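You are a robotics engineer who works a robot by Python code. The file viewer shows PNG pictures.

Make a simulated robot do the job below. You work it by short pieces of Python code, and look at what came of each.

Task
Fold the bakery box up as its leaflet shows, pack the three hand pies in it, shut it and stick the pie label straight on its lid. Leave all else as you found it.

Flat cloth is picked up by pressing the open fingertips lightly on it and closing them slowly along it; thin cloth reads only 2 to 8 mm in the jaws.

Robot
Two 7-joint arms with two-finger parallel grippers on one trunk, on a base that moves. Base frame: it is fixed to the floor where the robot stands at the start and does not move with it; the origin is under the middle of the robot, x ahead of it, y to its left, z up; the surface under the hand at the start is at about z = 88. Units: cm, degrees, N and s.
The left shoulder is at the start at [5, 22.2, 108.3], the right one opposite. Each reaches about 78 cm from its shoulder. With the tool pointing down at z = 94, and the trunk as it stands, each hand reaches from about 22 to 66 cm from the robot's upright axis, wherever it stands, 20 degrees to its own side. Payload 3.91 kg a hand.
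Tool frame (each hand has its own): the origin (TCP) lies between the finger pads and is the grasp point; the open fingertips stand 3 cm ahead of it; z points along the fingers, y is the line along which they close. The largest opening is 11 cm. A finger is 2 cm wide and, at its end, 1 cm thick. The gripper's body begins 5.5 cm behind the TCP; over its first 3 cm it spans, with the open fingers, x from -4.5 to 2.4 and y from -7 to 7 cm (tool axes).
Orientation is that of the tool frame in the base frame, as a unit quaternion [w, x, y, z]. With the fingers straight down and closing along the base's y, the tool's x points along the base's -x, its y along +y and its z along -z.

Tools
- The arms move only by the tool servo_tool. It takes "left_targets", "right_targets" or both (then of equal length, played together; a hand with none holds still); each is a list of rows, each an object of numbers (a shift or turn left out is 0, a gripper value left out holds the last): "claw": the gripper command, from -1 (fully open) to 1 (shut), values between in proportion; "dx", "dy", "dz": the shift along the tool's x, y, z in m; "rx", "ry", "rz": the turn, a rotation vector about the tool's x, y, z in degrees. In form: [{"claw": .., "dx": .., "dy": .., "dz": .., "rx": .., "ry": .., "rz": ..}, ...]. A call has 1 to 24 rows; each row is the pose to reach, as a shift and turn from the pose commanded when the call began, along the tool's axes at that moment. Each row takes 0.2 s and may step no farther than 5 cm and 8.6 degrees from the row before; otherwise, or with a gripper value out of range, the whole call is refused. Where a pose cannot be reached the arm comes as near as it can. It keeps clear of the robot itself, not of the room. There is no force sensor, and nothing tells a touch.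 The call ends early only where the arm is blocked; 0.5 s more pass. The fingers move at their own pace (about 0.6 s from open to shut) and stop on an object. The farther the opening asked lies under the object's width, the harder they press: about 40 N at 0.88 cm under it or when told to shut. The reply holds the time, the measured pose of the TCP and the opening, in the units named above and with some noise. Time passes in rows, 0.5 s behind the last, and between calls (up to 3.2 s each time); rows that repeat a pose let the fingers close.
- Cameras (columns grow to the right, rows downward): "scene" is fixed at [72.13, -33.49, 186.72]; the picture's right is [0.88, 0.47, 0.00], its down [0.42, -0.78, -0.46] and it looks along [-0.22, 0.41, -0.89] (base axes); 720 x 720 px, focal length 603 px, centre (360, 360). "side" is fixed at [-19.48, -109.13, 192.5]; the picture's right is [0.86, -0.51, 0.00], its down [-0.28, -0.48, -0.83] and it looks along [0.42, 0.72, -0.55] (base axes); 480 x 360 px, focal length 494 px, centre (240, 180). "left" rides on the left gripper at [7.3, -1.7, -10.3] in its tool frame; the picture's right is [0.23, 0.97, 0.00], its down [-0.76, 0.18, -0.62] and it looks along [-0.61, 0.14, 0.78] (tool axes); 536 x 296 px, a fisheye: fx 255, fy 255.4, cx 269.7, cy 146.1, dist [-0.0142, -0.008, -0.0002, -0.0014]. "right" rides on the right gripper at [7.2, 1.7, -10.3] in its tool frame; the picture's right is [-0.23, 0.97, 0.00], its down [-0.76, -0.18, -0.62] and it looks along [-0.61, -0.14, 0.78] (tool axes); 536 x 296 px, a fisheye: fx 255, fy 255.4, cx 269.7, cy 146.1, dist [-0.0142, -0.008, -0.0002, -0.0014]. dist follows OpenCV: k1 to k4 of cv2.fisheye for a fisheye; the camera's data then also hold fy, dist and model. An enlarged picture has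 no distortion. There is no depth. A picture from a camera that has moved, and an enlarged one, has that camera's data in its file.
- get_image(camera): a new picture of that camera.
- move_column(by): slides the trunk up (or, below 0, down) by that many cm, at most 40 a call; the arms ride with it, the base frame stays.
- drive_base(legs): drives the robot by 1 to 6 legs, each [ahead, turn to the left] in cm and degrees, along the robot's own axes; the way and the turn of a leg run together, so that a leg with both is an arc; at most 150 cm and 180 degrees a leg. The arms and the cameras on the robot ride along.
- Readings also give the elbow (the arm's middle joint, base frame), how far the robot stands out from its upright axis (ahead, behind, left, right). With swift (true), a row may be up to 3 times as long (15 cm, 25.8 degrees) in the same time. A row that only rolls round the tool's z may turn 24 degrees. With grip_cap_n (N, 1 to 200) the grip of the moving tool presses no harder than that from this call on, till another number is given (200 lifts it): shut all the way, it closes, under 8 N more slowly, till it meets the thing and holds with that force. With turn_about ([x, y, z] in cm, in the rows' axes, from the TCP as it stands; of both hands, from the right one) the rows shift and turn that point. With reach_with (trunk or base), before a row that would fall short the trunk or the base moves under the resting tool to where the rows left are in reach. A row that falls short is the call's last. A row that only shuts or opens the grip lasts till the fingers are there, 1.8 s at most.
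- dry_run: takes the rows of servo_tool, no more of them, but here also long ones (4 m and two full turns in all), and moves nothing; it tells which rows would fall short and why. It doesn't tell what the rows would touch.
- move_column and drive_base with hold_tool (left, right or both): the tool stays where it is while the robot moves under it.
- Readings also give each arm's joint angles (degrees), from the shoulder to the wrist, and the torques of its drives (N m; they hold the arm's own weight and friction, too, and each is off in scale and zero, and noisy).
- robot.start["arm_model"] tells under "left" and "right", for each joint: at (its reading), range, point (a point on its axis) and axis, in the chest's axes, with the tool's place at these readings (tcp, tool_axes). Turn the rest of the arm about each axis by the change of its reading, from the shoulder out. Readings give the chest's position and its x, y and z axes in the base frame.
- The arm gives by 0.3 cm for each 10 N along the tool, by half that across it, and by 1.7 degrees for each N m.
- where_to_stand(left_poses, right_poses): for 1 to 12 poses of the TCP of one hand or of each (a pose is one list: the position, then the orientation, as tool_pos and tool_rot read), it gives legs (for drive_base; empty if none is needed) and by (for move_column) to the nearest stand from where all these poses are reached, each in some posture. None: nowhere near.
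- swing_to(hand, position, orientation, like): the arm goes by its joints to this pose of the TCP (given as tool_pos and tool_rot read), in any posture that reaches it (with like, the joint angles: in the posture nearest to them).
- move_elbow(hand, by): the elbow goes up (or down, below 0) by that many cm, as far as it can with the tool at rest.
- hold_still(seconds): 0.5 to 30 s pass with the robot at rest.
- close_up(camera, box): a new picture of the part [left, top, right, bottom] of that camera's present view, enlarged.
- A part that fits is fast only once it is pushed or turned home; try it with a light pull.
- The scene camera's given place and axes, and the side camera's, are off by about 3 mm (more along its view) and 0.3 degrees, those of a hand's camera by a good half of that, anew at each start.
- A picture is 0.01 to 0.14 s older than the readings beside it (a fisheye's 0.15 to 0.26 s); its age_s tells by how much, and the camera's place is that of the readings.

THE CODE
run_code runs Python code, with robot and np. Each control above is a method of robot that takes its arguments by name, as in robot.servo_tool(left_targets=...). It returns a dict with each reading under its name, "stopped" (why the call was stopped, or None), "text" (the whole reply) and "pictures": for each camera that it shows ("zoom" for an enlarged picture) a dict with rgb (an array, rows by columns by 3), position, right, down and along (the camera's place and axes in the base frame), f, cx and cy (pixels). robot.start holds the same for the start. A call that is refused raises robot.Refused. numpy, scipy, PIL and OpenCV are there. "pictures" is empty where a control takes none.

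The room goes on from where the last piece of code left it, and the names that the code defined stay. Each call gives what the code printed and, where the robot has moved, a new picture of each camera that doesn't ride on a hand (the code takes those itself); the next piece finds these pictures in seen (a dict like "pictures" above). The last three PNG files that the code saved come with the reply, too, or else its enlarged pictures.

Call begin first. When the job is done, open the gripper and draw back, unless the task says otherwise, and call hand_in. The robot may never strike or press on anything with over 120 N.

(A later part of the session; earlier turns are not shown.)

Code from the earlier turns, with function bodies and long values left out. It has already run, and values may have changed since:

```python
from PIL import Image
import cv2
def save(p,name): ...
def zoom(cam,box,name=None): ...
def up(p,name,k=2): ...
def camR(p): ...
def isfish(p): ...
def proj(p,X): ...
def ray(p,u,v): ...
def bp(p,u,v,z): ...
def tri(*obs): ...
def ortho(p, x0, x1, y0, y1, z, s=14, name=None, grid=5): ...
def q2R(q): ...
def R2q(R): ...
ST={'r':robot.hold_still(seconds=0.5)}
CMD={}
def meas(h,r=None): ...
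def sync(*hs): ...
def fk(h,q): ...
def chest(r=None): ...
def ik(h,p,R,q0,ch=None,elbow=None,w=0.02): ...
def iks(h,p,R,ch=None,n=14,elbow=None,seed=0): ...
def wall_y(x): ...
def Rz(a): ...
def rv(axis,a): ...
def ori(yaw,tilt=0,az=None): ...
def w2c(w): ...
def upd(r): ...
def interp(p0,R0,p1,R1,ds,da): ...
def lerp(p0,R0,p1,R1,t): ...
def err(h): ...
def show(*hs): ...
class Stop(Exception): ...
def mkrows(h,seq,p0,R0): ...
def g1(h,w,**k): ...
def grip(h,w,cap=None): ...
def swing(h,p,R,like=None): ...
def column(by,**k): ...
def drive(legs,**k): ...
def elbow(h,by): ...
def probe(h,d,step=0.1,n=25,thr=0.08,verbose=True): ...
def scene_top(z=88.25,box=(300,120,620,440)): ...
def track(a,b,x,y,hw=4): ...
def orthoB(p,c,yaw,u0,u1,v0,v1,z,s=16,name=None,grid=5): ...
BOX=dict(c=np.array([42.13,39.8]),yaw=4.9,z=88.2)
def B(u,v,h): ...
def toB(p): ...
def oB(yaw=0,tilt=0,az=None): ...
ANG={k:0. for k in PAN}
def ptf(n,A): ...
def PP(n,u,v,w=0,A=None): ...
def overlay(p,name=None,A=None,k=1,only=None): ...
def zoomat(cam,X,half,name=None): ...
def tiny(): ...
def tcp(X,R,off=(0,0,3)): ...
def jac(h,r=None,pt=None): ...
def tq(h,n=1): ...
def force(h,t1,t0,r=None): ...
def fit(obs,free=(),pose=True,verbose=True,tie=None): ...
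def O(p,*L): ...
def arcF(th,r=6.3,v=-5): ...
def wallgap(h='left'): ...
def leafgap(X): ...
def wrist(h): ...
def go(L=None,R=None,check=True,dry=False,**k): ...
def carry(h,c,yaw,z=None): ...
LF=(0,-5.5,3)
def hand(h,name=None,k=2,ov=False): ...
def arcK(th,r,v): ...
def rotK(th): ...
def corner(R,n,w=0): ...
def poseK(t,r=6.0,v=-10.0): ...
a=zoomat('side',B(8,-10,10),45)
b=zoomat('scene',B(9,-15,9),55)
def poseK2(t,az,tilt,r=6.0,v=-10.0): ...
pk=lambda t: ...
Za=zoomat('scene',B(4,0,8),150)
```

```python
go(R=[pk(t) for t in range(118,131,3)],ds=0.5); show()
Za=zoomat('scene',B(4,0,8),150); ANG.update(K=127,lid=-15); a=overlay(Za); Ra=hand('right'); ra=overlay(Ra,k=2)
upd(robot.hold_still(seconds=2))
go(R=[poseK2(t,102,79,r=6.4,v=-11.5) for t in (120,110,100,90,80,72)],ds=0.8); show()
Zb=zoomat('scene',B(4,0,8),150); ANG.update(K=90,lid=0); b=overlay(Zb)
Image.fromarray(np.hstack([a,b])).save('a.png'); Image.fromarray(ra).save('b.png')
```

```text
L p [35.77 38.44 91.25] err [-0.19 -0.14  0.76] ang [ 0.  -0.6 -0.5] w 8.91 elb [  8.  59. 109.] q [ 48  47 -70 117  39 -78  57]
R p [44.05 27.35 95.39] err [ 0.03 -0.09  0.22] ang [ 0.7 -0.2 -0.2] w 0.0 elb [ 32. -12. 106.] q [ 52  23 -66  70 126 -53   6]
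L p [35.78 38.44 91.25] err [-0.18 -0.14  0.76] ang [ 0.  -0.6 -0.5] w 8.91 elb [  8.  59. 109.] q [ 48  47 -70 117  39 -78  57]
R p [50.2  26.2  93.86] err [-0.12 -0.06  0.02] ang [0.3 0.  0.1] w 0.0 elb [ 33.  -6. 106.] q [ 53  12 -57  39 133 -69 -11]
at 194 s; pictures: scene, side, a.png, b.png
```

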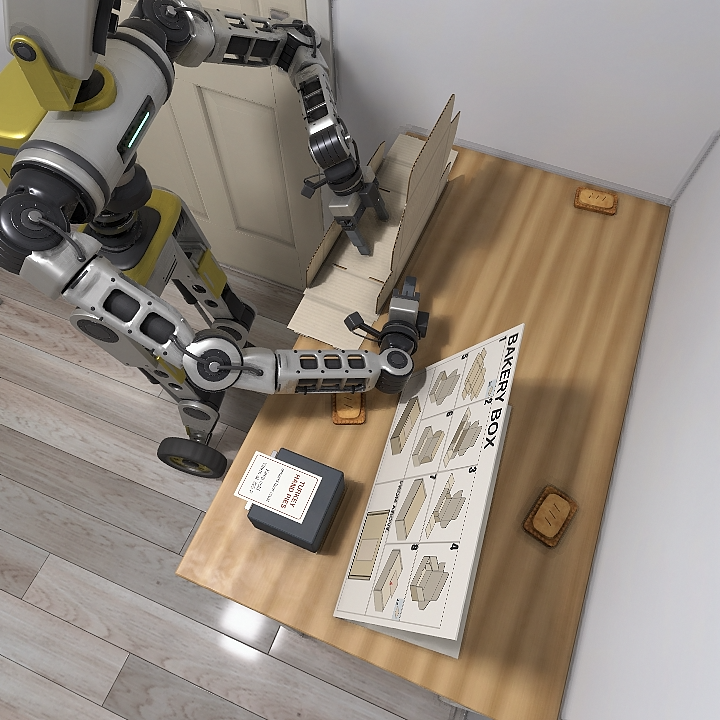

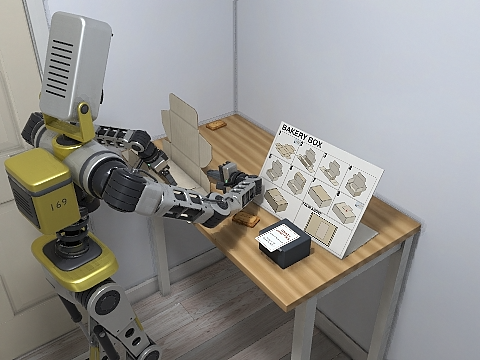

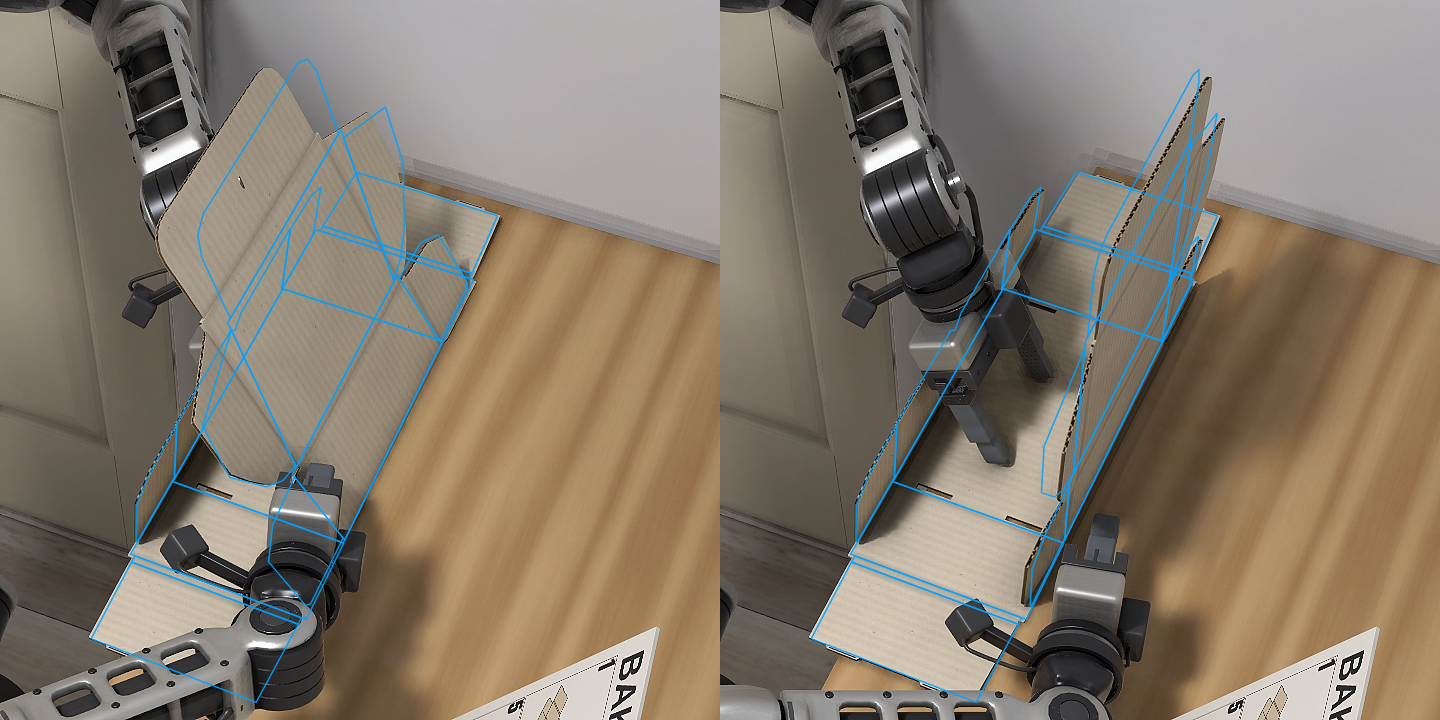

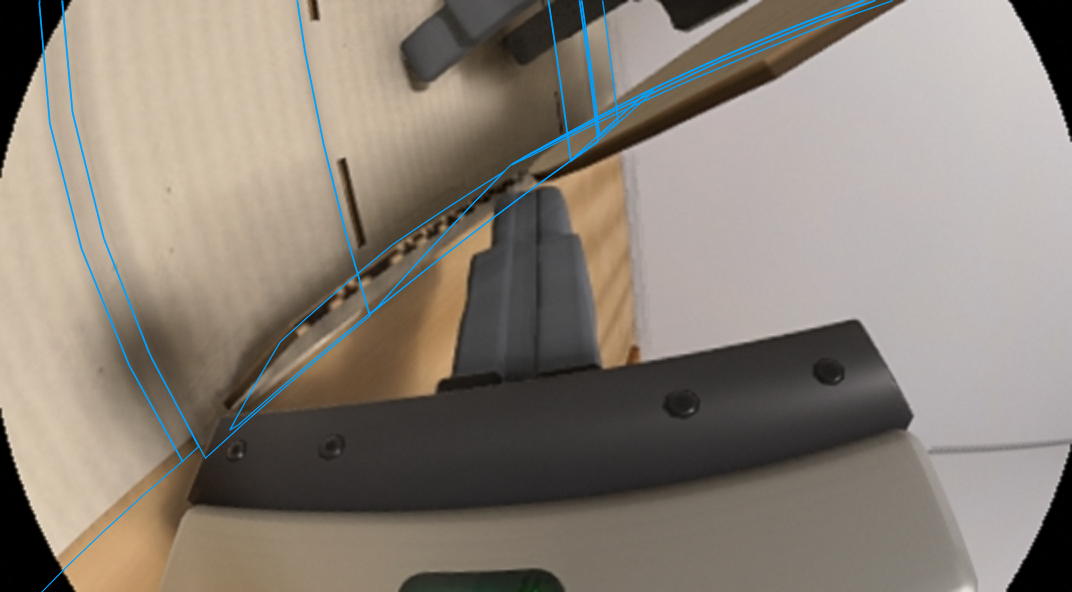

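```python
go(L=(CMD['left'][0]+[0.8,0,3],None),ds=0.8)
go(L=(B(0.3,4.5,5),oB(0),7),ds=1,da=3); show('left'); print(wallgap())
go(L=(B(0.3,4.5,2.65),None),ds=0.5); show('left'); print(wallgap())
Za=zoomat('scene',B(0,-3,5),130); ANG.update(K=88.5,lid=0,WR=-10,KER=8); overlay(Za,'a.png');
```

```text
L p [37.6  44.05 93.22] err [-0.06 -0.12  0.02] ang [-0.1 -0.1 -0.2] w 7.16 elb [ 12.  58. 111.] q [ 60  42 -66  94  68 -93  37]
4.468999999999994
L p [37.65 44.16 91.38] err [-0.01 -0.01  0.53] ang [ 0.  -0.5  0. ] w 6.99 elb [ 12.  58. 111.] q [ 58  42 -67  93  66 -91  36]
4.704999999999998
at 200 s; pictures: scene, side, a.png
```

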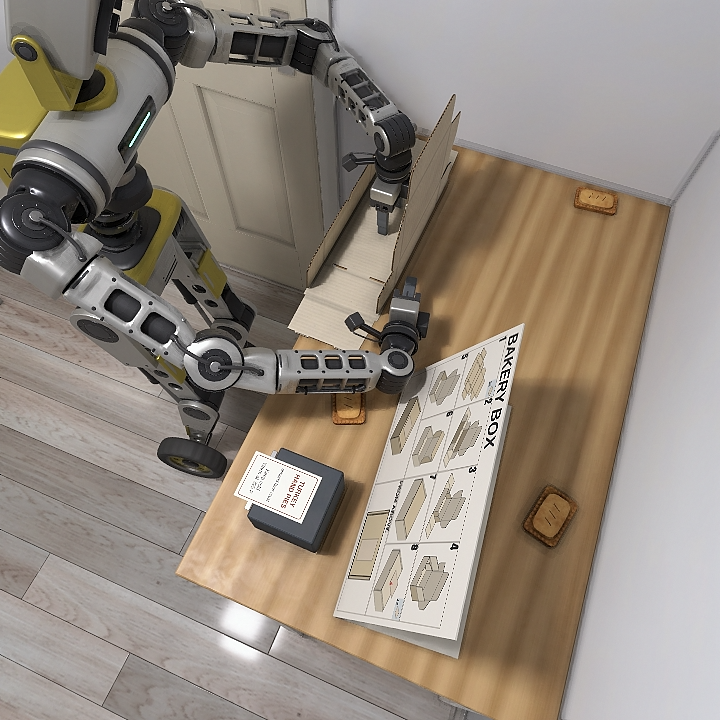

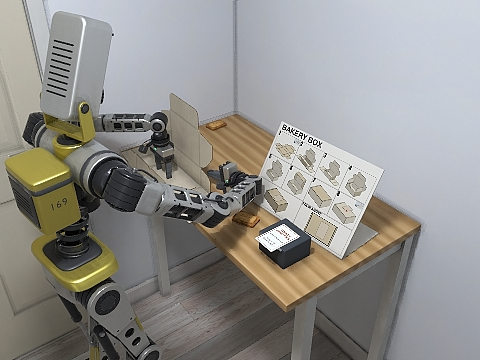

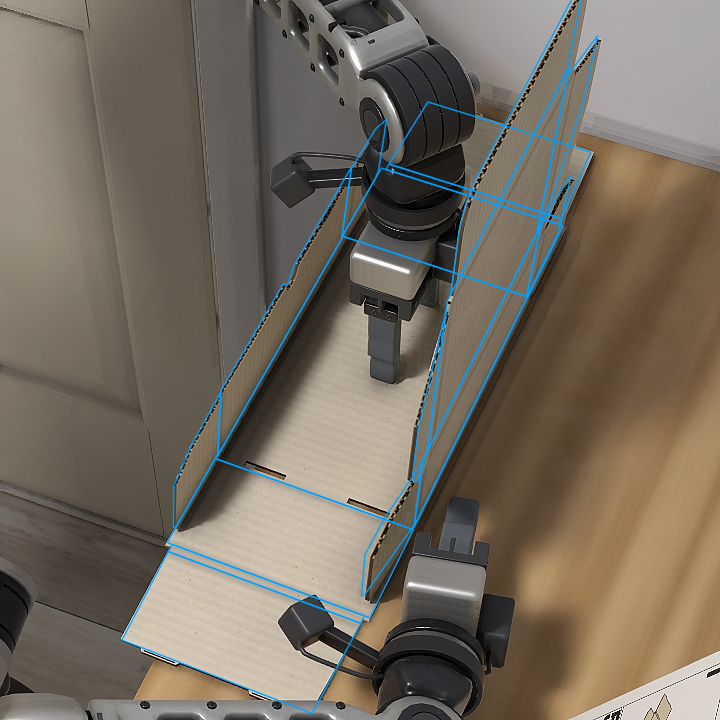

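```python
def dB(u,v,h): return Rz(BOX['yaw'])@np.array([u,v,h],float)
def poseE(ph,Rt,fb,s,r=5.5,h=3.8,w=0):
    # fb=+1 back ear, -1 front ear ; s=+1 left, -1 right
    c,sn=np.cos(np.radians(ph)),np.sin(np.radians(ph))
    n=dB(-fb*c,-s*sn,0); X=B(fb*(7.7-r*sn),s*(11.4+r*c),h)-0.15*n
    off=corner(Rt,n,w); Xc=tcp(X,Rt,off); Xc[2]=tcp(X,Rt)[2]
    return Xc,Rt
Re=lambda ph: oB(np.interp(ph,[0,128],[2,-3]),64,np.interp(ph,[0,128],[92,87]))
go(R=[(tcp(B(10.5,-16,4.5),Re(0)),Re(0)),poseE(-5,Re(0),1,-1)],ds=0.8,da=3)
go(R=[poseE(p,Re(p),1,-1) for p in range(0,91,5)],ds=0.6); show()
Za=zoomat('scene',B(0,-8,5),100); ANG['KER']=90; a=overlay(Za)
go(R=[poseE(p,Re(p),1,-1) for p in range(95,131,5)],ds=0.6); show(); upd(robot.hold_still(seconds=2))
go(R=[poseE(p,Re(p),1,-1) for p in (115,100,85,70)],ds=1)
go(R=(CMD['right'][0]+dB(0,-6,3),None))
Zb=zoomat('scene',B(0,-8,5),100); b=overlay(Zb); Image.fromarray(np.hstack([a,b])).save('a.png')
```

```text
L p [37.63 44.15 91.38] err [-0.03 -0.02  0.53] ang [ 0.  -0.5 -0.1] w 6.98 elb [ 12.  58. 111.] q [ 58  42 -67  93  66 -91  36]
R p [41.02 25.1  93.38] err [-0.15 -0.1   0.06] ang [ 0.1 -0.1  0. ] w 0.0 elb [ 32. -18. 108.] q [ 53  35 -79  93 107 -26  36]
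L p [37.63 44.15 91.38] err [-0.03 -0.02  0.53] ang [ 0.  -0.5 -0.1] w 6.98 elb [ 12.  58. 111.] q [ 58  42 -67  93  66 -91  36]
R p [40.63 28.67 93.25] err [-0.19 -0.15 -0.07] ang [ 0.2 -0.2  0.3] w 0.0 elb [ 33. -15. 108.] q [ 56  30 -84  91 102 -22  43]
at 214 s; pictures: scene, side, a.png
```

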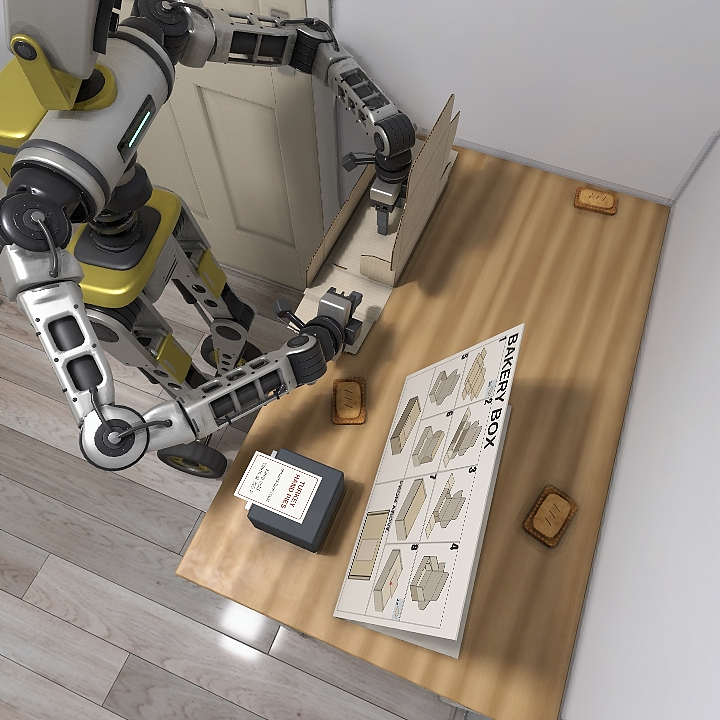

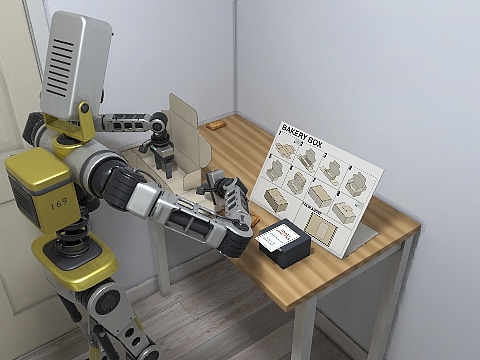

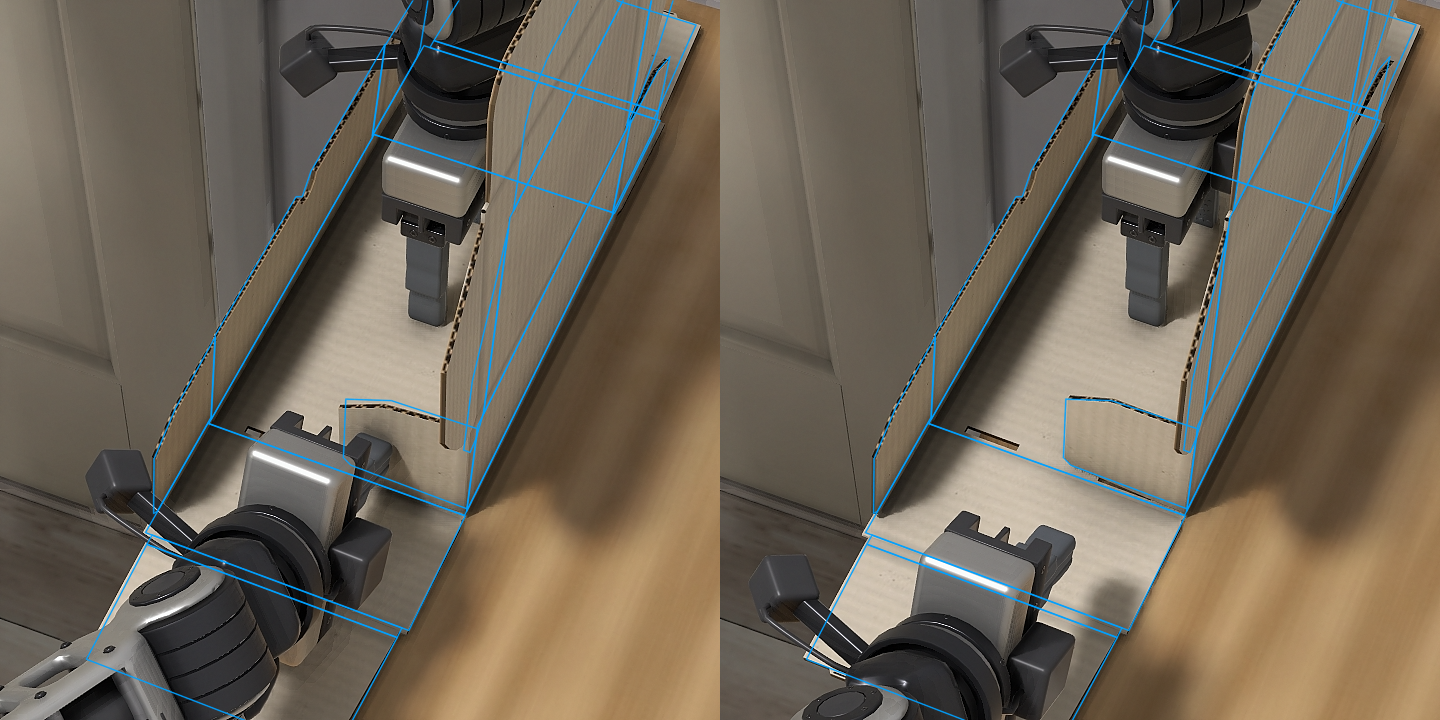

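```python
Rf=oB(0,38,90)
go(R=[(tcp(B(1,-21,11),Rf),Rf),(tcp(B(-10.5,-18,11),Rf),Rf),(tcp(B(-10.5,-17,3.2),Rf),Rf)],ds=2); show('right')
go(R=[poseE(p,Rf,-1,-1,h=3.2) for p in range(-5,91,5)],ds=0.6); show()
Za=zoomat('scene',B(0,-8,5),100); ANG['FER']=90; a=overlay(Za)
go(R=[poseE(p,Rf,-1,-1,h=3.2) for p in range(95,131,5)],ds=0.6); show(); upd(robot.hold_still(seconds=2))
go(R=[poseE(p,Rf,-1,-1,h=3.2) for p in (115,100,85,70)],ds=1)
go(R=[(CMD['right'][0]+dB(0,-5,2),None),(CMD['right'][0]+dB(-9,-8,4),None)])
Zb=zoomat('scene',B(0,-8,5),100); b=overlay(Zb); Image.fromarray(np.hstack([a,b])).save('a.png'); show('right')
```

```text
R p [28.54 20.01 93.81] err [-0.21 -0.03  0.05] ang [ 0.2 -0.2 -0.1] w 0.0 elb [ 33. -20. 113.] q [ 66  40 -96 125  57 -46 100]
L p [37.93 44.33 91.62] err [0.27 0.16 0.77] ang [-0.4 -1.2  0.7] w 6.95 elb [ 12.  58. 111.] q [ 58  42 -67  92  66 -90  36]
R p [36.34 25.23 93.9 ] err [-0.31 -0.12  0.14] ang [0.1 0.2 0.3] w 0.0 elb [ 36. -14. 114.] q [ 71  30 -94 104  75 -44  83]
L p [37.71 44.23 91.33] err [0.05 0.06 0.48] ang [ 0.1 -0.6  0.3] w 7.0 elb [ 12.  58. 110.] q [ 58  42 -67  92  66 -90  37]
R p [35.9  28.84 93.82] err [-0.28 -0.05  0.06] ang [ 0.1  0.1 -0.1] w 0.0 elb [ 36. -11. 113.] q [ 71  24 -93 100  73 -44  86]
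R p [26.94 14.68 97.84] err [-0.16 -0.01  0.08] ang [ 0.1 -0.1 -0.3] w 0.0 elb [ 31. -26. 115.] q [ 69  53 -94 137  62 -48  97]
at 232 s; pictures: scene, side, a.png
```

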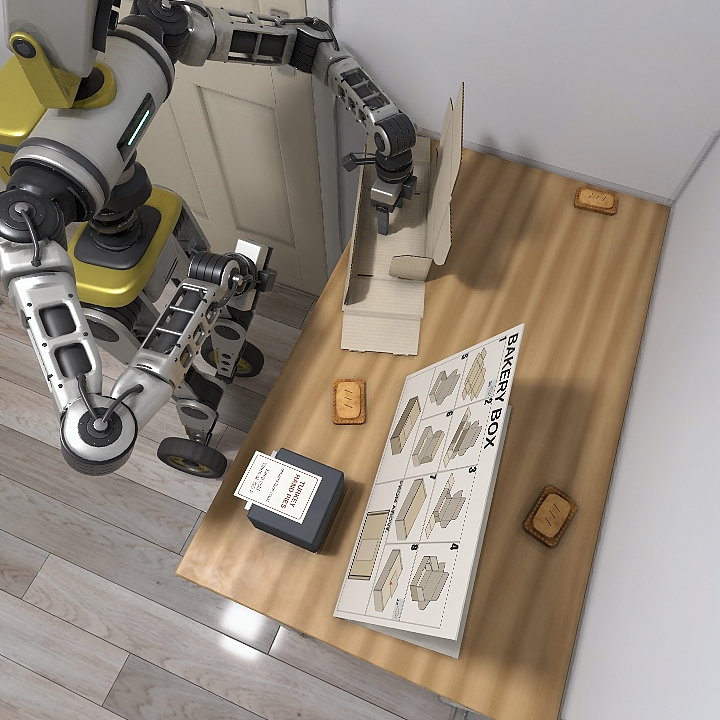

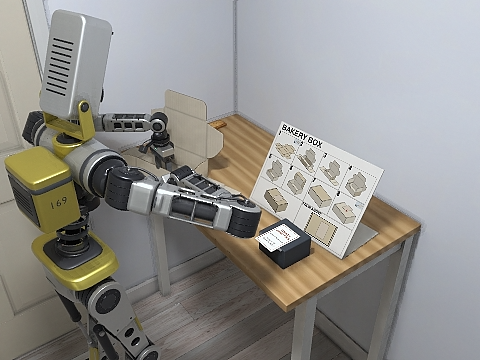

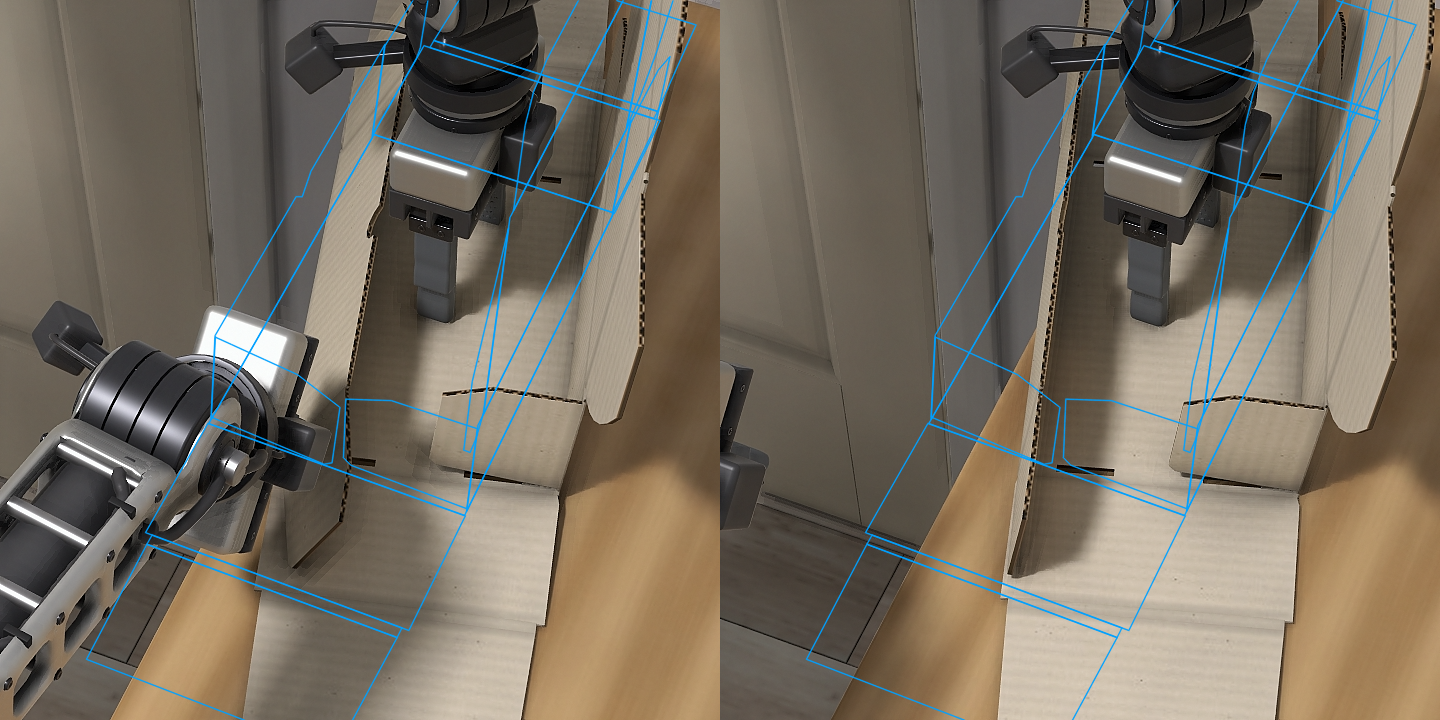

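```python
ANG.update(FER=0,F=103,KER=92); BOX['yaw']=25
fit(O(Zb,('base',-4.05,-11.15,1085-720,470),('SR',7.75,-19.65,1294-720,621),('SR',-7.75,-19.65,1001-720,596),('FER',-8.4,-18.75,1016-720,575),('FER',-13.7,-18.75,1027-720,516),('F',-15.45,-1,1061-720,228),('KER',13.7,-18.75,1183-720,403),('K',15.6,-11.4,1326-720,407),('WR',27.4,-17.7,1394-720,357),('lid',30.5,-10.65,1392-720,192)),['F','K','KER','lid','WR'])
Za=zoomat('scene',B(0,0,5),170); overlay(Za,'a.png');
```

```text
c [39.67 40.66] yaw 22.8 {'F': np.float64(99.8), 'K': np.float64(85.6), 'KER': np.float64(92.4), 'lid': np.float64(-0.6), 'WR': np.float64(-7.9)} res [3. 3. 4. 7. 5. 3. 1. 4. 2. 1.]
at 232 s; pictures: a.png
```

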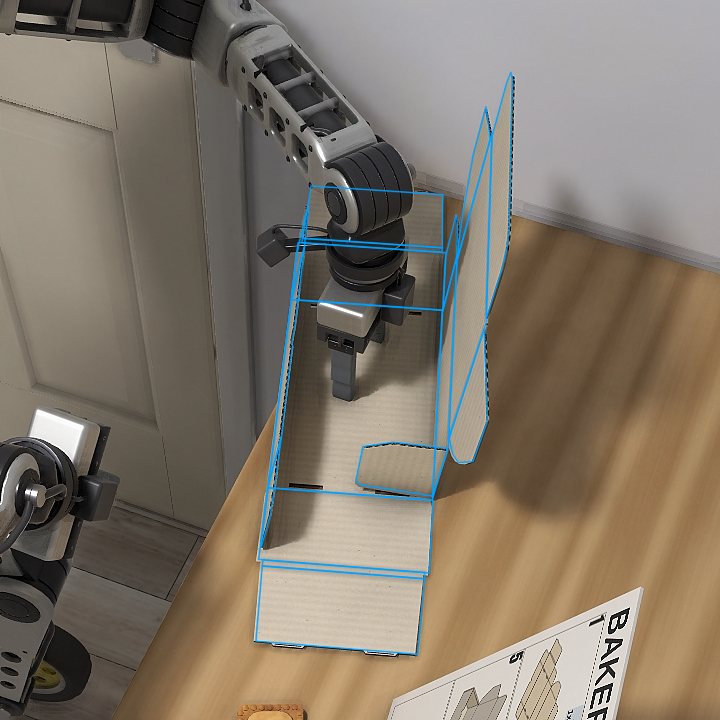

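```python
Rg=oB(90)
go(R=[(CMD['right'][0]+[4,0,6],None,4),(B(-7.5,-14,14.5),oB(60,10,90)),(B(-7.3,-8,14),Rg)],da=7); show('right')
go(R=(B(-7.3,-8,7),Rg),ds=1); go(R=(B(-7.7,-8,6.5),Rg),ds=0.5); grip('right',0,cap=15); upd(robot.hold_still(seconds=0.7)); show()
go(L=(CMD['left'][0]+[0,0,1.5],None),ds=0.7)
wl=[];wr=[]
for t in (0.33,0.66,1):
    c=BOX['c']*(1-t)+np.array([39.5,37.5])*t; y=BOX['yaw']*(1-t)-4*t
    wl.append(carry('left',c,y)); wr.append(carry('right',c,y))
wl[-1]=(np.array([39.5,37.5,88.2])+Rz(-4)@np.array([0.3,4.5,4.2]),ori(-4))
wl[1]=(wl[1][0],ori(3)); wl[0]=(wl[0][0],ori(8))
go(L=wl,R=wr,ds=0.8,da=2); BOX.update(c=np.array([39.5,37.5]),yaw=-4); show()
ANG['F']=90; Za=zoomat('scene',B(0,0,5),150); overlay(Za,'a.png');
```

```text
R p [ 35.71  30.4  102.44] err [-0.33 -0.05  0.24] ang [-0.1  0.1  0.2] w 4.01 elb [ 36.   2. 124.] q [ 91  -1 -95  79  92 -86 -19]
L p [37.68 44.19 91.32] err [0.02 0.02 0.47] ang [ 0.  -0.5  0. ] w 7.0 elb [ 12.  58. 111.] q [ 57  42 -68  92  66 -90  36]
R p [35.42 30.26 94.82] err [-0.25 -0.04  0.12] ang [-0.1  0.3 -0. ] w 0.23 elb [ 36.   2. 119.] q [  83   -2 -100   77   86  -80  -19]
L p [40.15 41.9  92.46] err [ 0.04 -0.07  0.06] ang [-0.  -0.1 -0.1] w 6.98 elb [ 14.  56. 111.] q [ 60  36 -68  87  66 -92  28]
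R p [31.4  30.01 94.86] err [ 0.14 -0.05  0.16] ang [-0.1 -0.1  0. ] w 0.23 elb [ 36.   2. 119.] q [  83   -2 -100   85   83  -80   16]
at 246 s; pictures: scene, side, a.png
```

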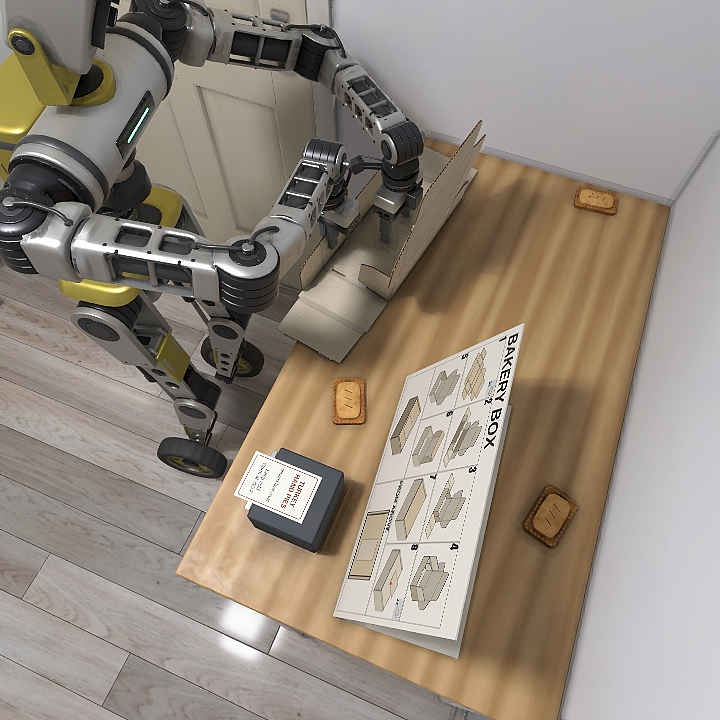

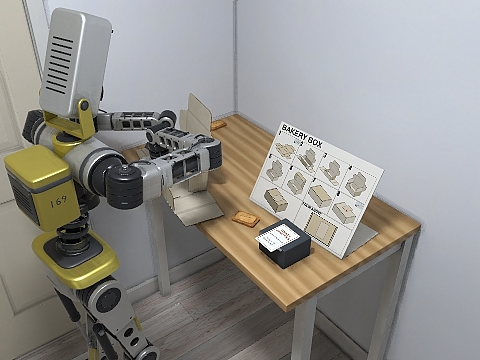

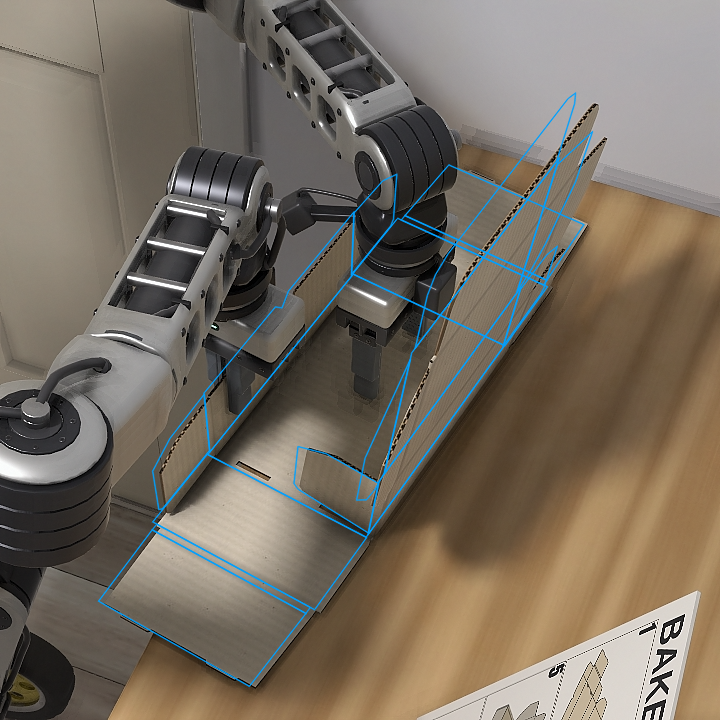

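```python
BOX['c']=BOX['c']+[0.25,-0.1]
go(L=(B(0.3,4.5,2.55),oB(0)),ds=0.5); show('left')
pg,Rg=CMD['right'][0].copy(),CMD['right'][1].copy(); piv=pg.copy(); piv[2]=88.2
def tiltF(a): Q=rv(dB(0,-1,0),a); return piv+Q@(pg-piv),Q@Rg
go(R=[tiltF(a) for a in range(4,33,4)],ds=0.5); upd(robot.hold_still(seconds=2)); show()
go(R=[tiltF(a) for a in range(28,3,-4)],ds=0.5); grip('right',4); go(R=(CMD['right'][0]+[0,0,7],None))
go(R=(B(-7,-20,16),oB(60,10,90)))
Za=zoomat('scene',B(0,0,5),150); ANG.update(F=88,K=83); overlay(Za,'a.png');
```

```text
L p [40.04 41.92 91.32] err [-0.32  0.05  0.57] ang [ 0.   0.  -0.1] w 7.0 elb [ 15.  56. 111.] q [ 59  35 -69  86  65 -90  28]
L p [40.09 41.92 91.32] err [-0.27  0.05  0.57] ang [ 0.   0.  -0.1] w 7.0 elb [ 15.  56. 111.] q [ 60  35 -69  86  66 -91  28]
R p [27.7  30.21 93.78] err [-0.12 -0.09  0.07] ang [ 0.3 -0.5  0.1] w 0.23 elb [ 32.   9. 121.] q [  88  -17 -114   96   62  -90   47]
at 257 s; pictures: scene, side, a.png
```

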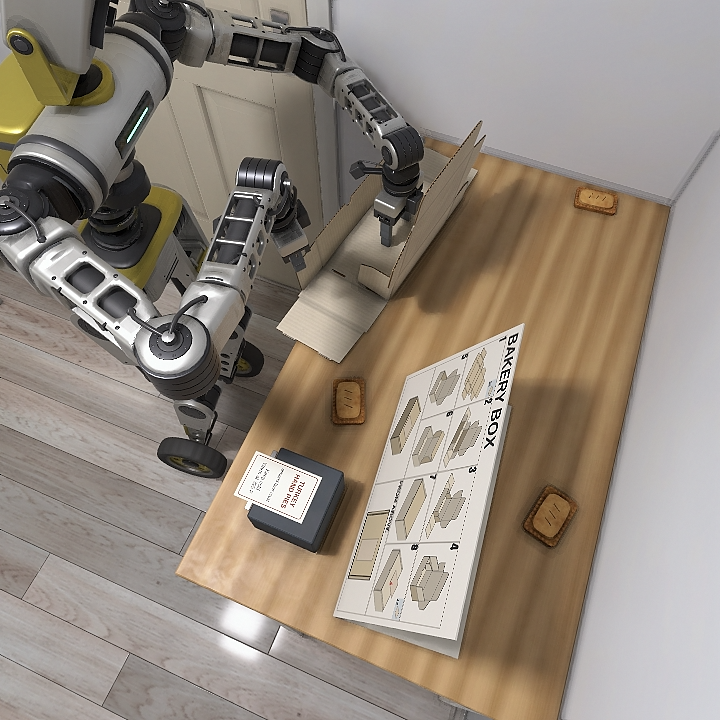

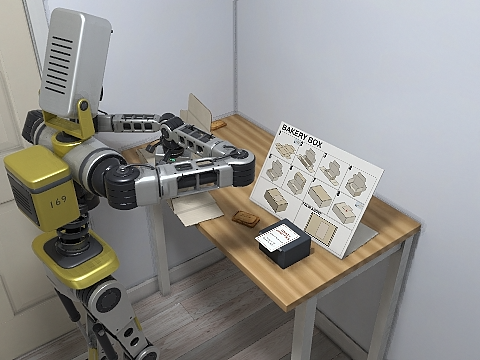

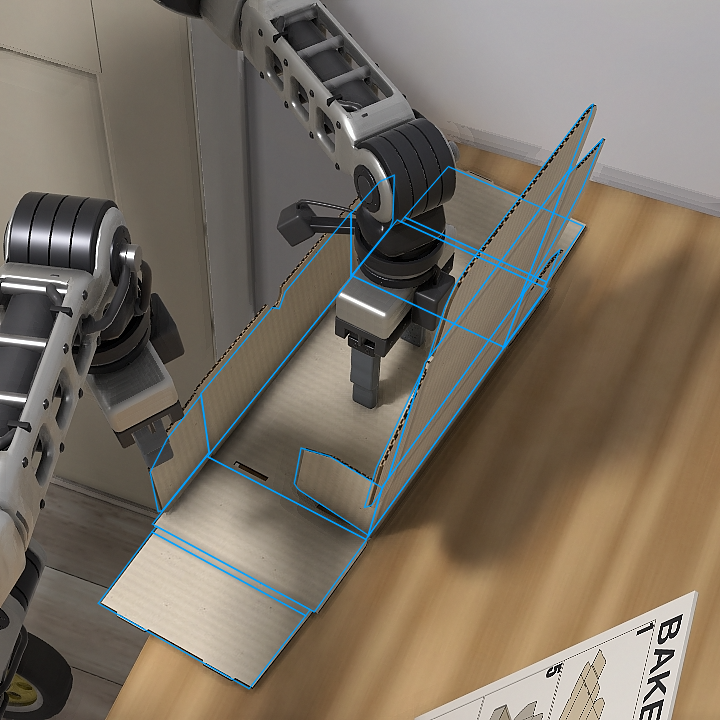

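```python
ANG['F']=85
Rf=lambda ph: oB(np.interp(ph,[0,128],[-20,0]),38,np.interp(ph,[0,128],[45,90]))
go(R=[(tcp(B(-12,-18,12),Rf(0)),Rf(0),0),(tcp(B(-11,-17.3,1.6),Rf(0)),Rf(0))],ds=2,da=7); show('right')
go(R=[poseE(p,Rf(p),-1,-1,h=1.6,r=5.8) for p in range(-5,46,5)],ds=0.6); show()
Za=zoomat('scene',B(0,-8,5),100); ANG['FER']=45; overlay(Za,'a.png');
```

```text
R p [26.04 19.58 92.01] err [-0.14 -0.12 -0.15] ang [ 0.1 -0.3  0. ] w 0.0 elb [ 33. -12. 108.] q [  59   23 -105  132   12  -88  152]
L p [40.2  41.82 91.33] err [-0.16 -0.05  0.58] ang [-0.  -0.1 -0.1] w 7.0 elb [ 15.  56. 111.] q [ 60  35 -69  86  66 -90  28]
R p [32.71 19.89 92.12] err [-0.14 -0.21 -0.04] ang [ 0.3  0.2 -0.1] w 0.0 elb [ 34. -17. 112.] q [  66   34 -102  125   25  -60  138]
at 264 s; pictures: scene, side, a.png
```

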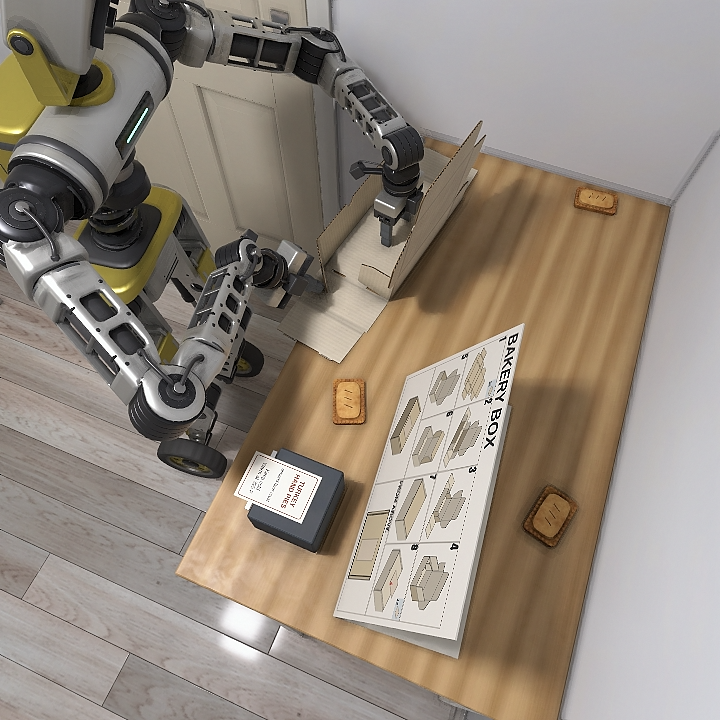

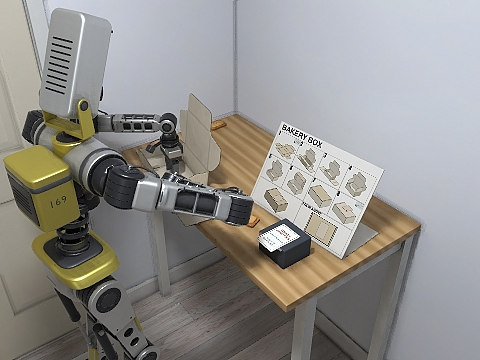

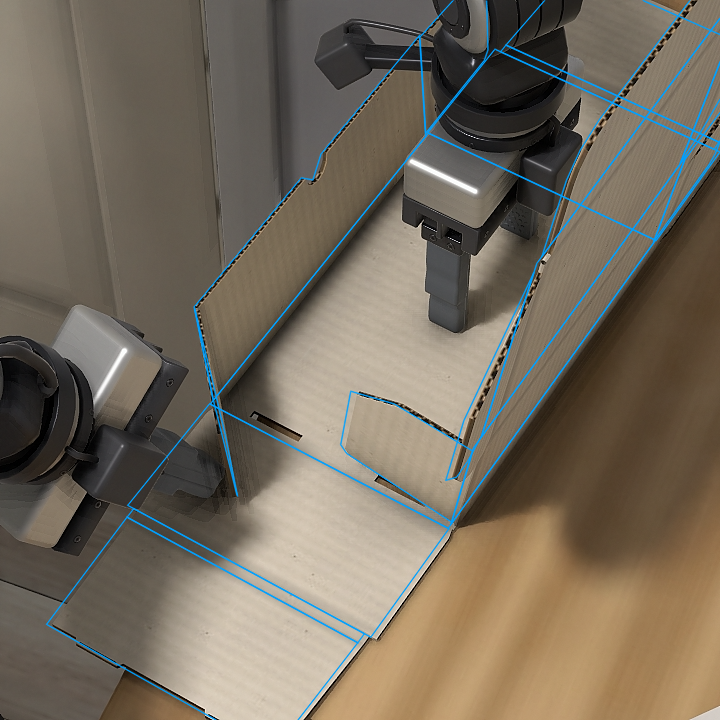

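```python
go(R=[poseE(p,Rf(p),-1,-1,h=1.6,r=5.8) for p in range(50,131,5)],ds=0.6); show(); upd(robot.hold_still(seconds=2))
go(R=[poseE(p,Rf(p),-1,-1,h=1.6,r=5.8) for p in (115,100,85,70)],ds=1)
go(R=[(CMD['right'][0]+dB(0,-4,2),None),(CMD['right'][0]+dB(-9,-5,3),None)])
ANG['FER']=90
Zb=zoomat('scene',B(0,-8,5),100); overlay(Zb,'a.png'); show('right')
R3=oB(25,55); TF=(-1,0,3)
print(29.8+(69-B(-7.75,-18,0)[1])*0.0998-B(-7.75,-18,0)[0])
go(R=[(tcp(B(-11,-19,3),R3,TF),R3),(tcp(B(-10,-18.5,-1.8),R3,TF),R3),(tcp(B(-6,-18,-1.8),R3,TF),R3)],dry=True)
```

```text
L p [40.21 41.82 91.33] err [-0.15 -0.05  0.58] ang [-0.  -0.1 -0.1] w 7.0 elb [ 15.  56. 111.] q [ 60  35 -69  86  66 -90  28]
R p [36.85 27.1  92.23] err [-0.02 -0.05  0.07] ang [ 0.2 -0.1  0.3] w 0.0 elb [ 37. -12. 117.] q [  79   24 -107  102   64  -34  106]
R p [25.34 17.45 95.18] err [-0.22  0.01  0.02] ang [ 0.3 -0.2 -0.2] w 0.0 elb [ 34. -19. 113.] q [  66   38 -105  141   22  -66  141]
3.928488832177244
dry: right hand would fall short: row 9, 10, 11, 12 (row 9: the arm would meet the robot's body; short by 0.2 cm and 4.0 degrees; another posture of the arm reaches the last pose; with reach_with the robot looks for a place from which the rows are in reach)
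at 275 s; pictures: scene, side, a.png
```

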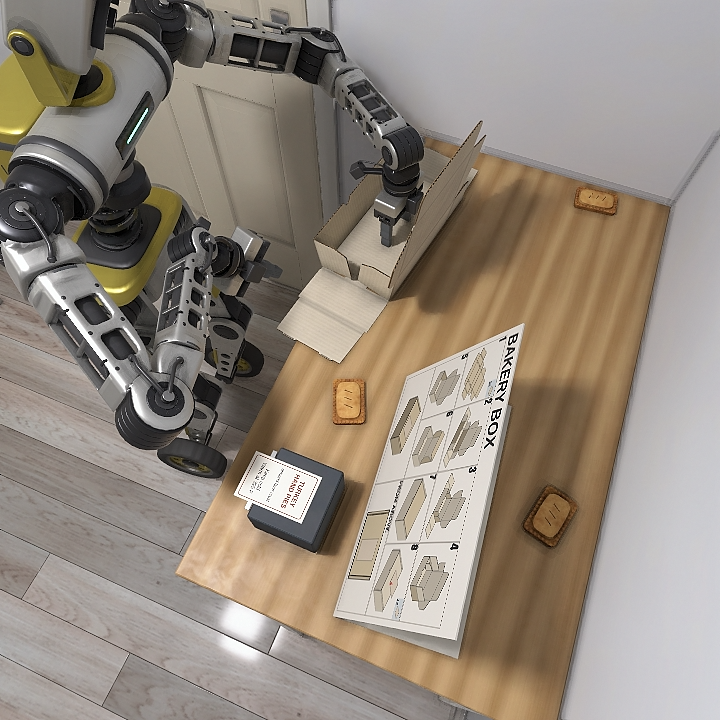

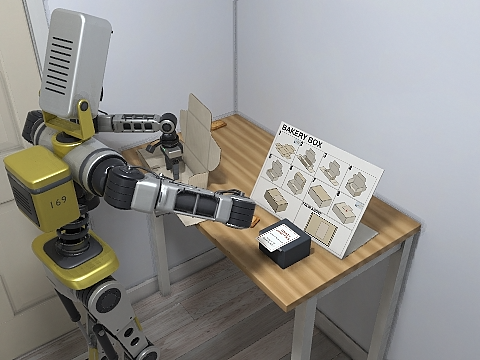

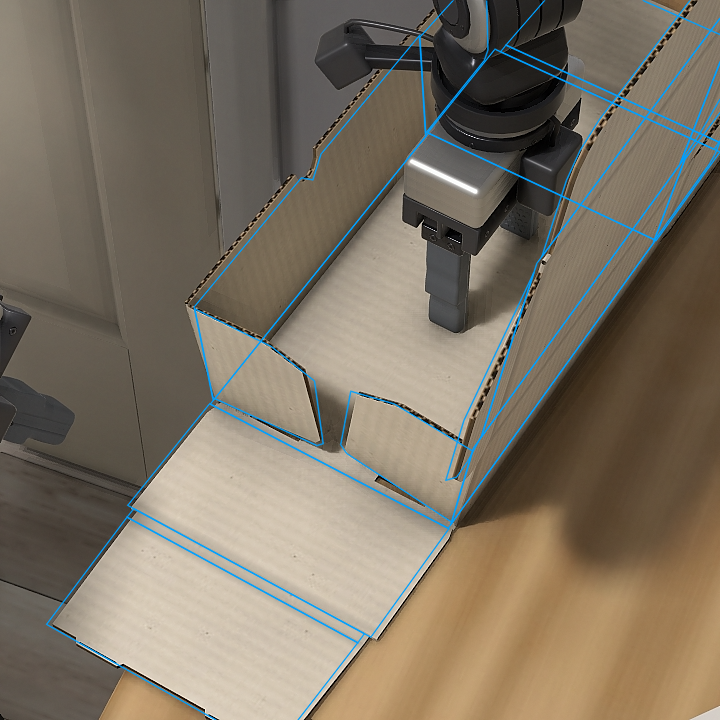

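```python
ANG['F']=81
def RS(al,s,az=90):
    # hand on side s (-1 right, +1 left), fingers pointing inward, tilted al from vertical, camera toward the robot
    return oB(-s*(az-90),al,-s*az)
def poseS(th,r,al,s,u,az=90,w=11):
    Rt=RS(al,s,az); c,sn=np.cos(np.radians(th)),np.sin(np.radians(th))
    X=B(u,s*(11.7+r*c+0.13*sn),-0.1+r*sn-0.13*c)
    return tcp(X,Rt,(0,s*w/2,3)),Rt,w
Rs=RS(83,-1,78); print(Rs[:,0],Rs[:,1],Rs[:,2])
pa=tcp(B(-8,-30.5,5),Rs,LF); pb=tcp(B(-7.5,-30.5,-1.4),Rs,LF); pc=tcp(B(-5.6,-20.4,-1.4),Rs,LF)
for p in(pa,pb,pc): print(p,p-19*Rs[:,2],ik('right',p,Rs,ST['r']['right_joint angles'],elbow=ST['r']['right_elbow']))
go(R=[(CMD['right'][0]+[3,-7,3],oB(-5,55,80),11),(pa,Rs),(pb,Rs),(pc,Rs)]+[poseS(t,np.interp(t,[0,40],[8.5,7.2]),83,-1,-5.6,78) for t in range(0,89,8)],dry=True)
print([round(toB([29.8+(69-y)*0.0998,y,88])[0],1) for y in (20,15,10,5,0)],[round(toB([29.8+(69-y)*0.0998,y,88])[1],1) for y in (20,15,10,5,0)]); tiny()
```

```text
[-0.96  0.28 -0.  ] [0.03 0.12 0.99] [ 0.27  0.95 -0.12]
[29.01  5.31 99.02] [ 23.81 -12.81 101.34] (array([  82.47,   77.84, -142.78,  132.08,   64.95,   34.02,   70.34]), 0.03843123517541515, array([ 21.74, -34.3 , 120.52]))
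[29.5   5.28 92.62] [ 24.31 -12.85  94.94] (array([  75.49,   63.38, -147.  ,  119.42,   70.96,   48.73,   65.32]), 0.008876418350139961, array([ 27.14, -30.13, 117.87]))
[32.1  15.22 92.62] [26.91 -2.91 94.94] (array([  76.29,   42.35, -142.  ,  116.  ,   96.36,   50.92,   53.92]), 0.0019476011489224588, array([ 33.55, -21.32, 116.15]))
dry: every row is in reach
[np.float64(-3.8), np.float64(-3.0), np.float64(-2.1), np.float64(-1.3), np.float64(-0.4)] [np.float64(-17.7), np.float64(-22.7), np.float64(-27.6), np.float64(-32.6), np.float64(-37.5)]
at 275 s; pictures: scene, side, t.png
```

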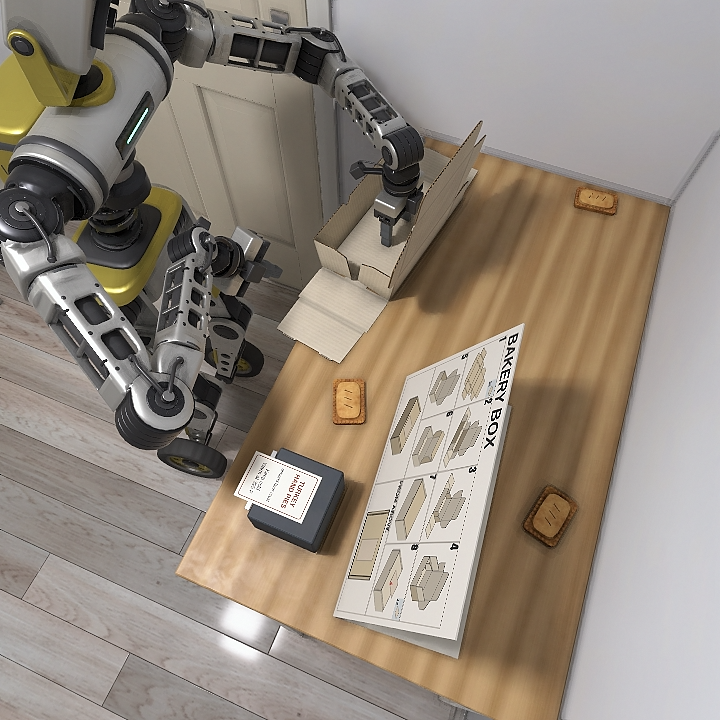

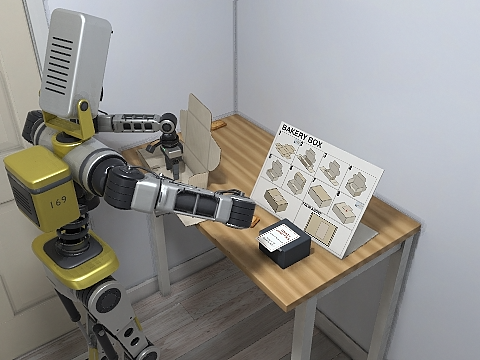

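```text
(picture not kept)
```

```python
pa=tcp(B(-11,-22,4),Rs,LF); pb=tcp(B(-10.5,-21.6,-1.5),Rs,LF); pc=tcp(B(-5.8,-21.4,-1.5),Rs,LF)
go(R=[(CMD['right'][0]+[1,-3,2.5],oB(-5,58,80),11),(pa,Rs)],ds=1.5,da=4); show('right')
go(R=[(pb,Rs),(pc,Rs)],ds=1); show('right')
Za=zoomat('scene',B(0,-15,5),110); a=overlay(Za)
go(R=[poseS(t,np.interp(t,[0,45],[9.4,7.3]),83,-1,-5.6,78) for t in range(0,46,5)],ds=0.6); show()
ANG['SR']=45; Zb=zoomat('scene',B(0,-15,5),110); b=overlay(Zb); Image.fromarray(np.hstack([a,b])).save('a.png')
```

```text
R p [26.52 13.89 98.06] err [-0.09 -0.11  0.04] ang [ 0.   0.1 -0.1] w 11.0 elb [ 13. -32. 106.] q [ -6  57 -48 134 -50  -1 169]
R p [31.73 13.83 92.34] err [-0.11 -0.41 -0.18] ang [ 0.1  0.1 -0. ] w 11.0 elb [ 14. -29. 102.] q [ -2  49 -45 116 -32  11 151]
L p [40.41 42.08 91.22] err [0.05 0.21 0.47] ang [-0.  -0.3 -0.1] w 6.94 elb [ 15.  56. 111.] q [ 60  35 -69  85  66 -90  27]
R p [32.06 18.17 99.16] err [-0.29 -0.49  0.17] ang [-0.6  0.4  0.2] w 10.97 elb [ 21. -28. 105.] q [ 21  52 -64 127 -15  -7 147]
at 285 s; pictures: scene, side, a.png
```

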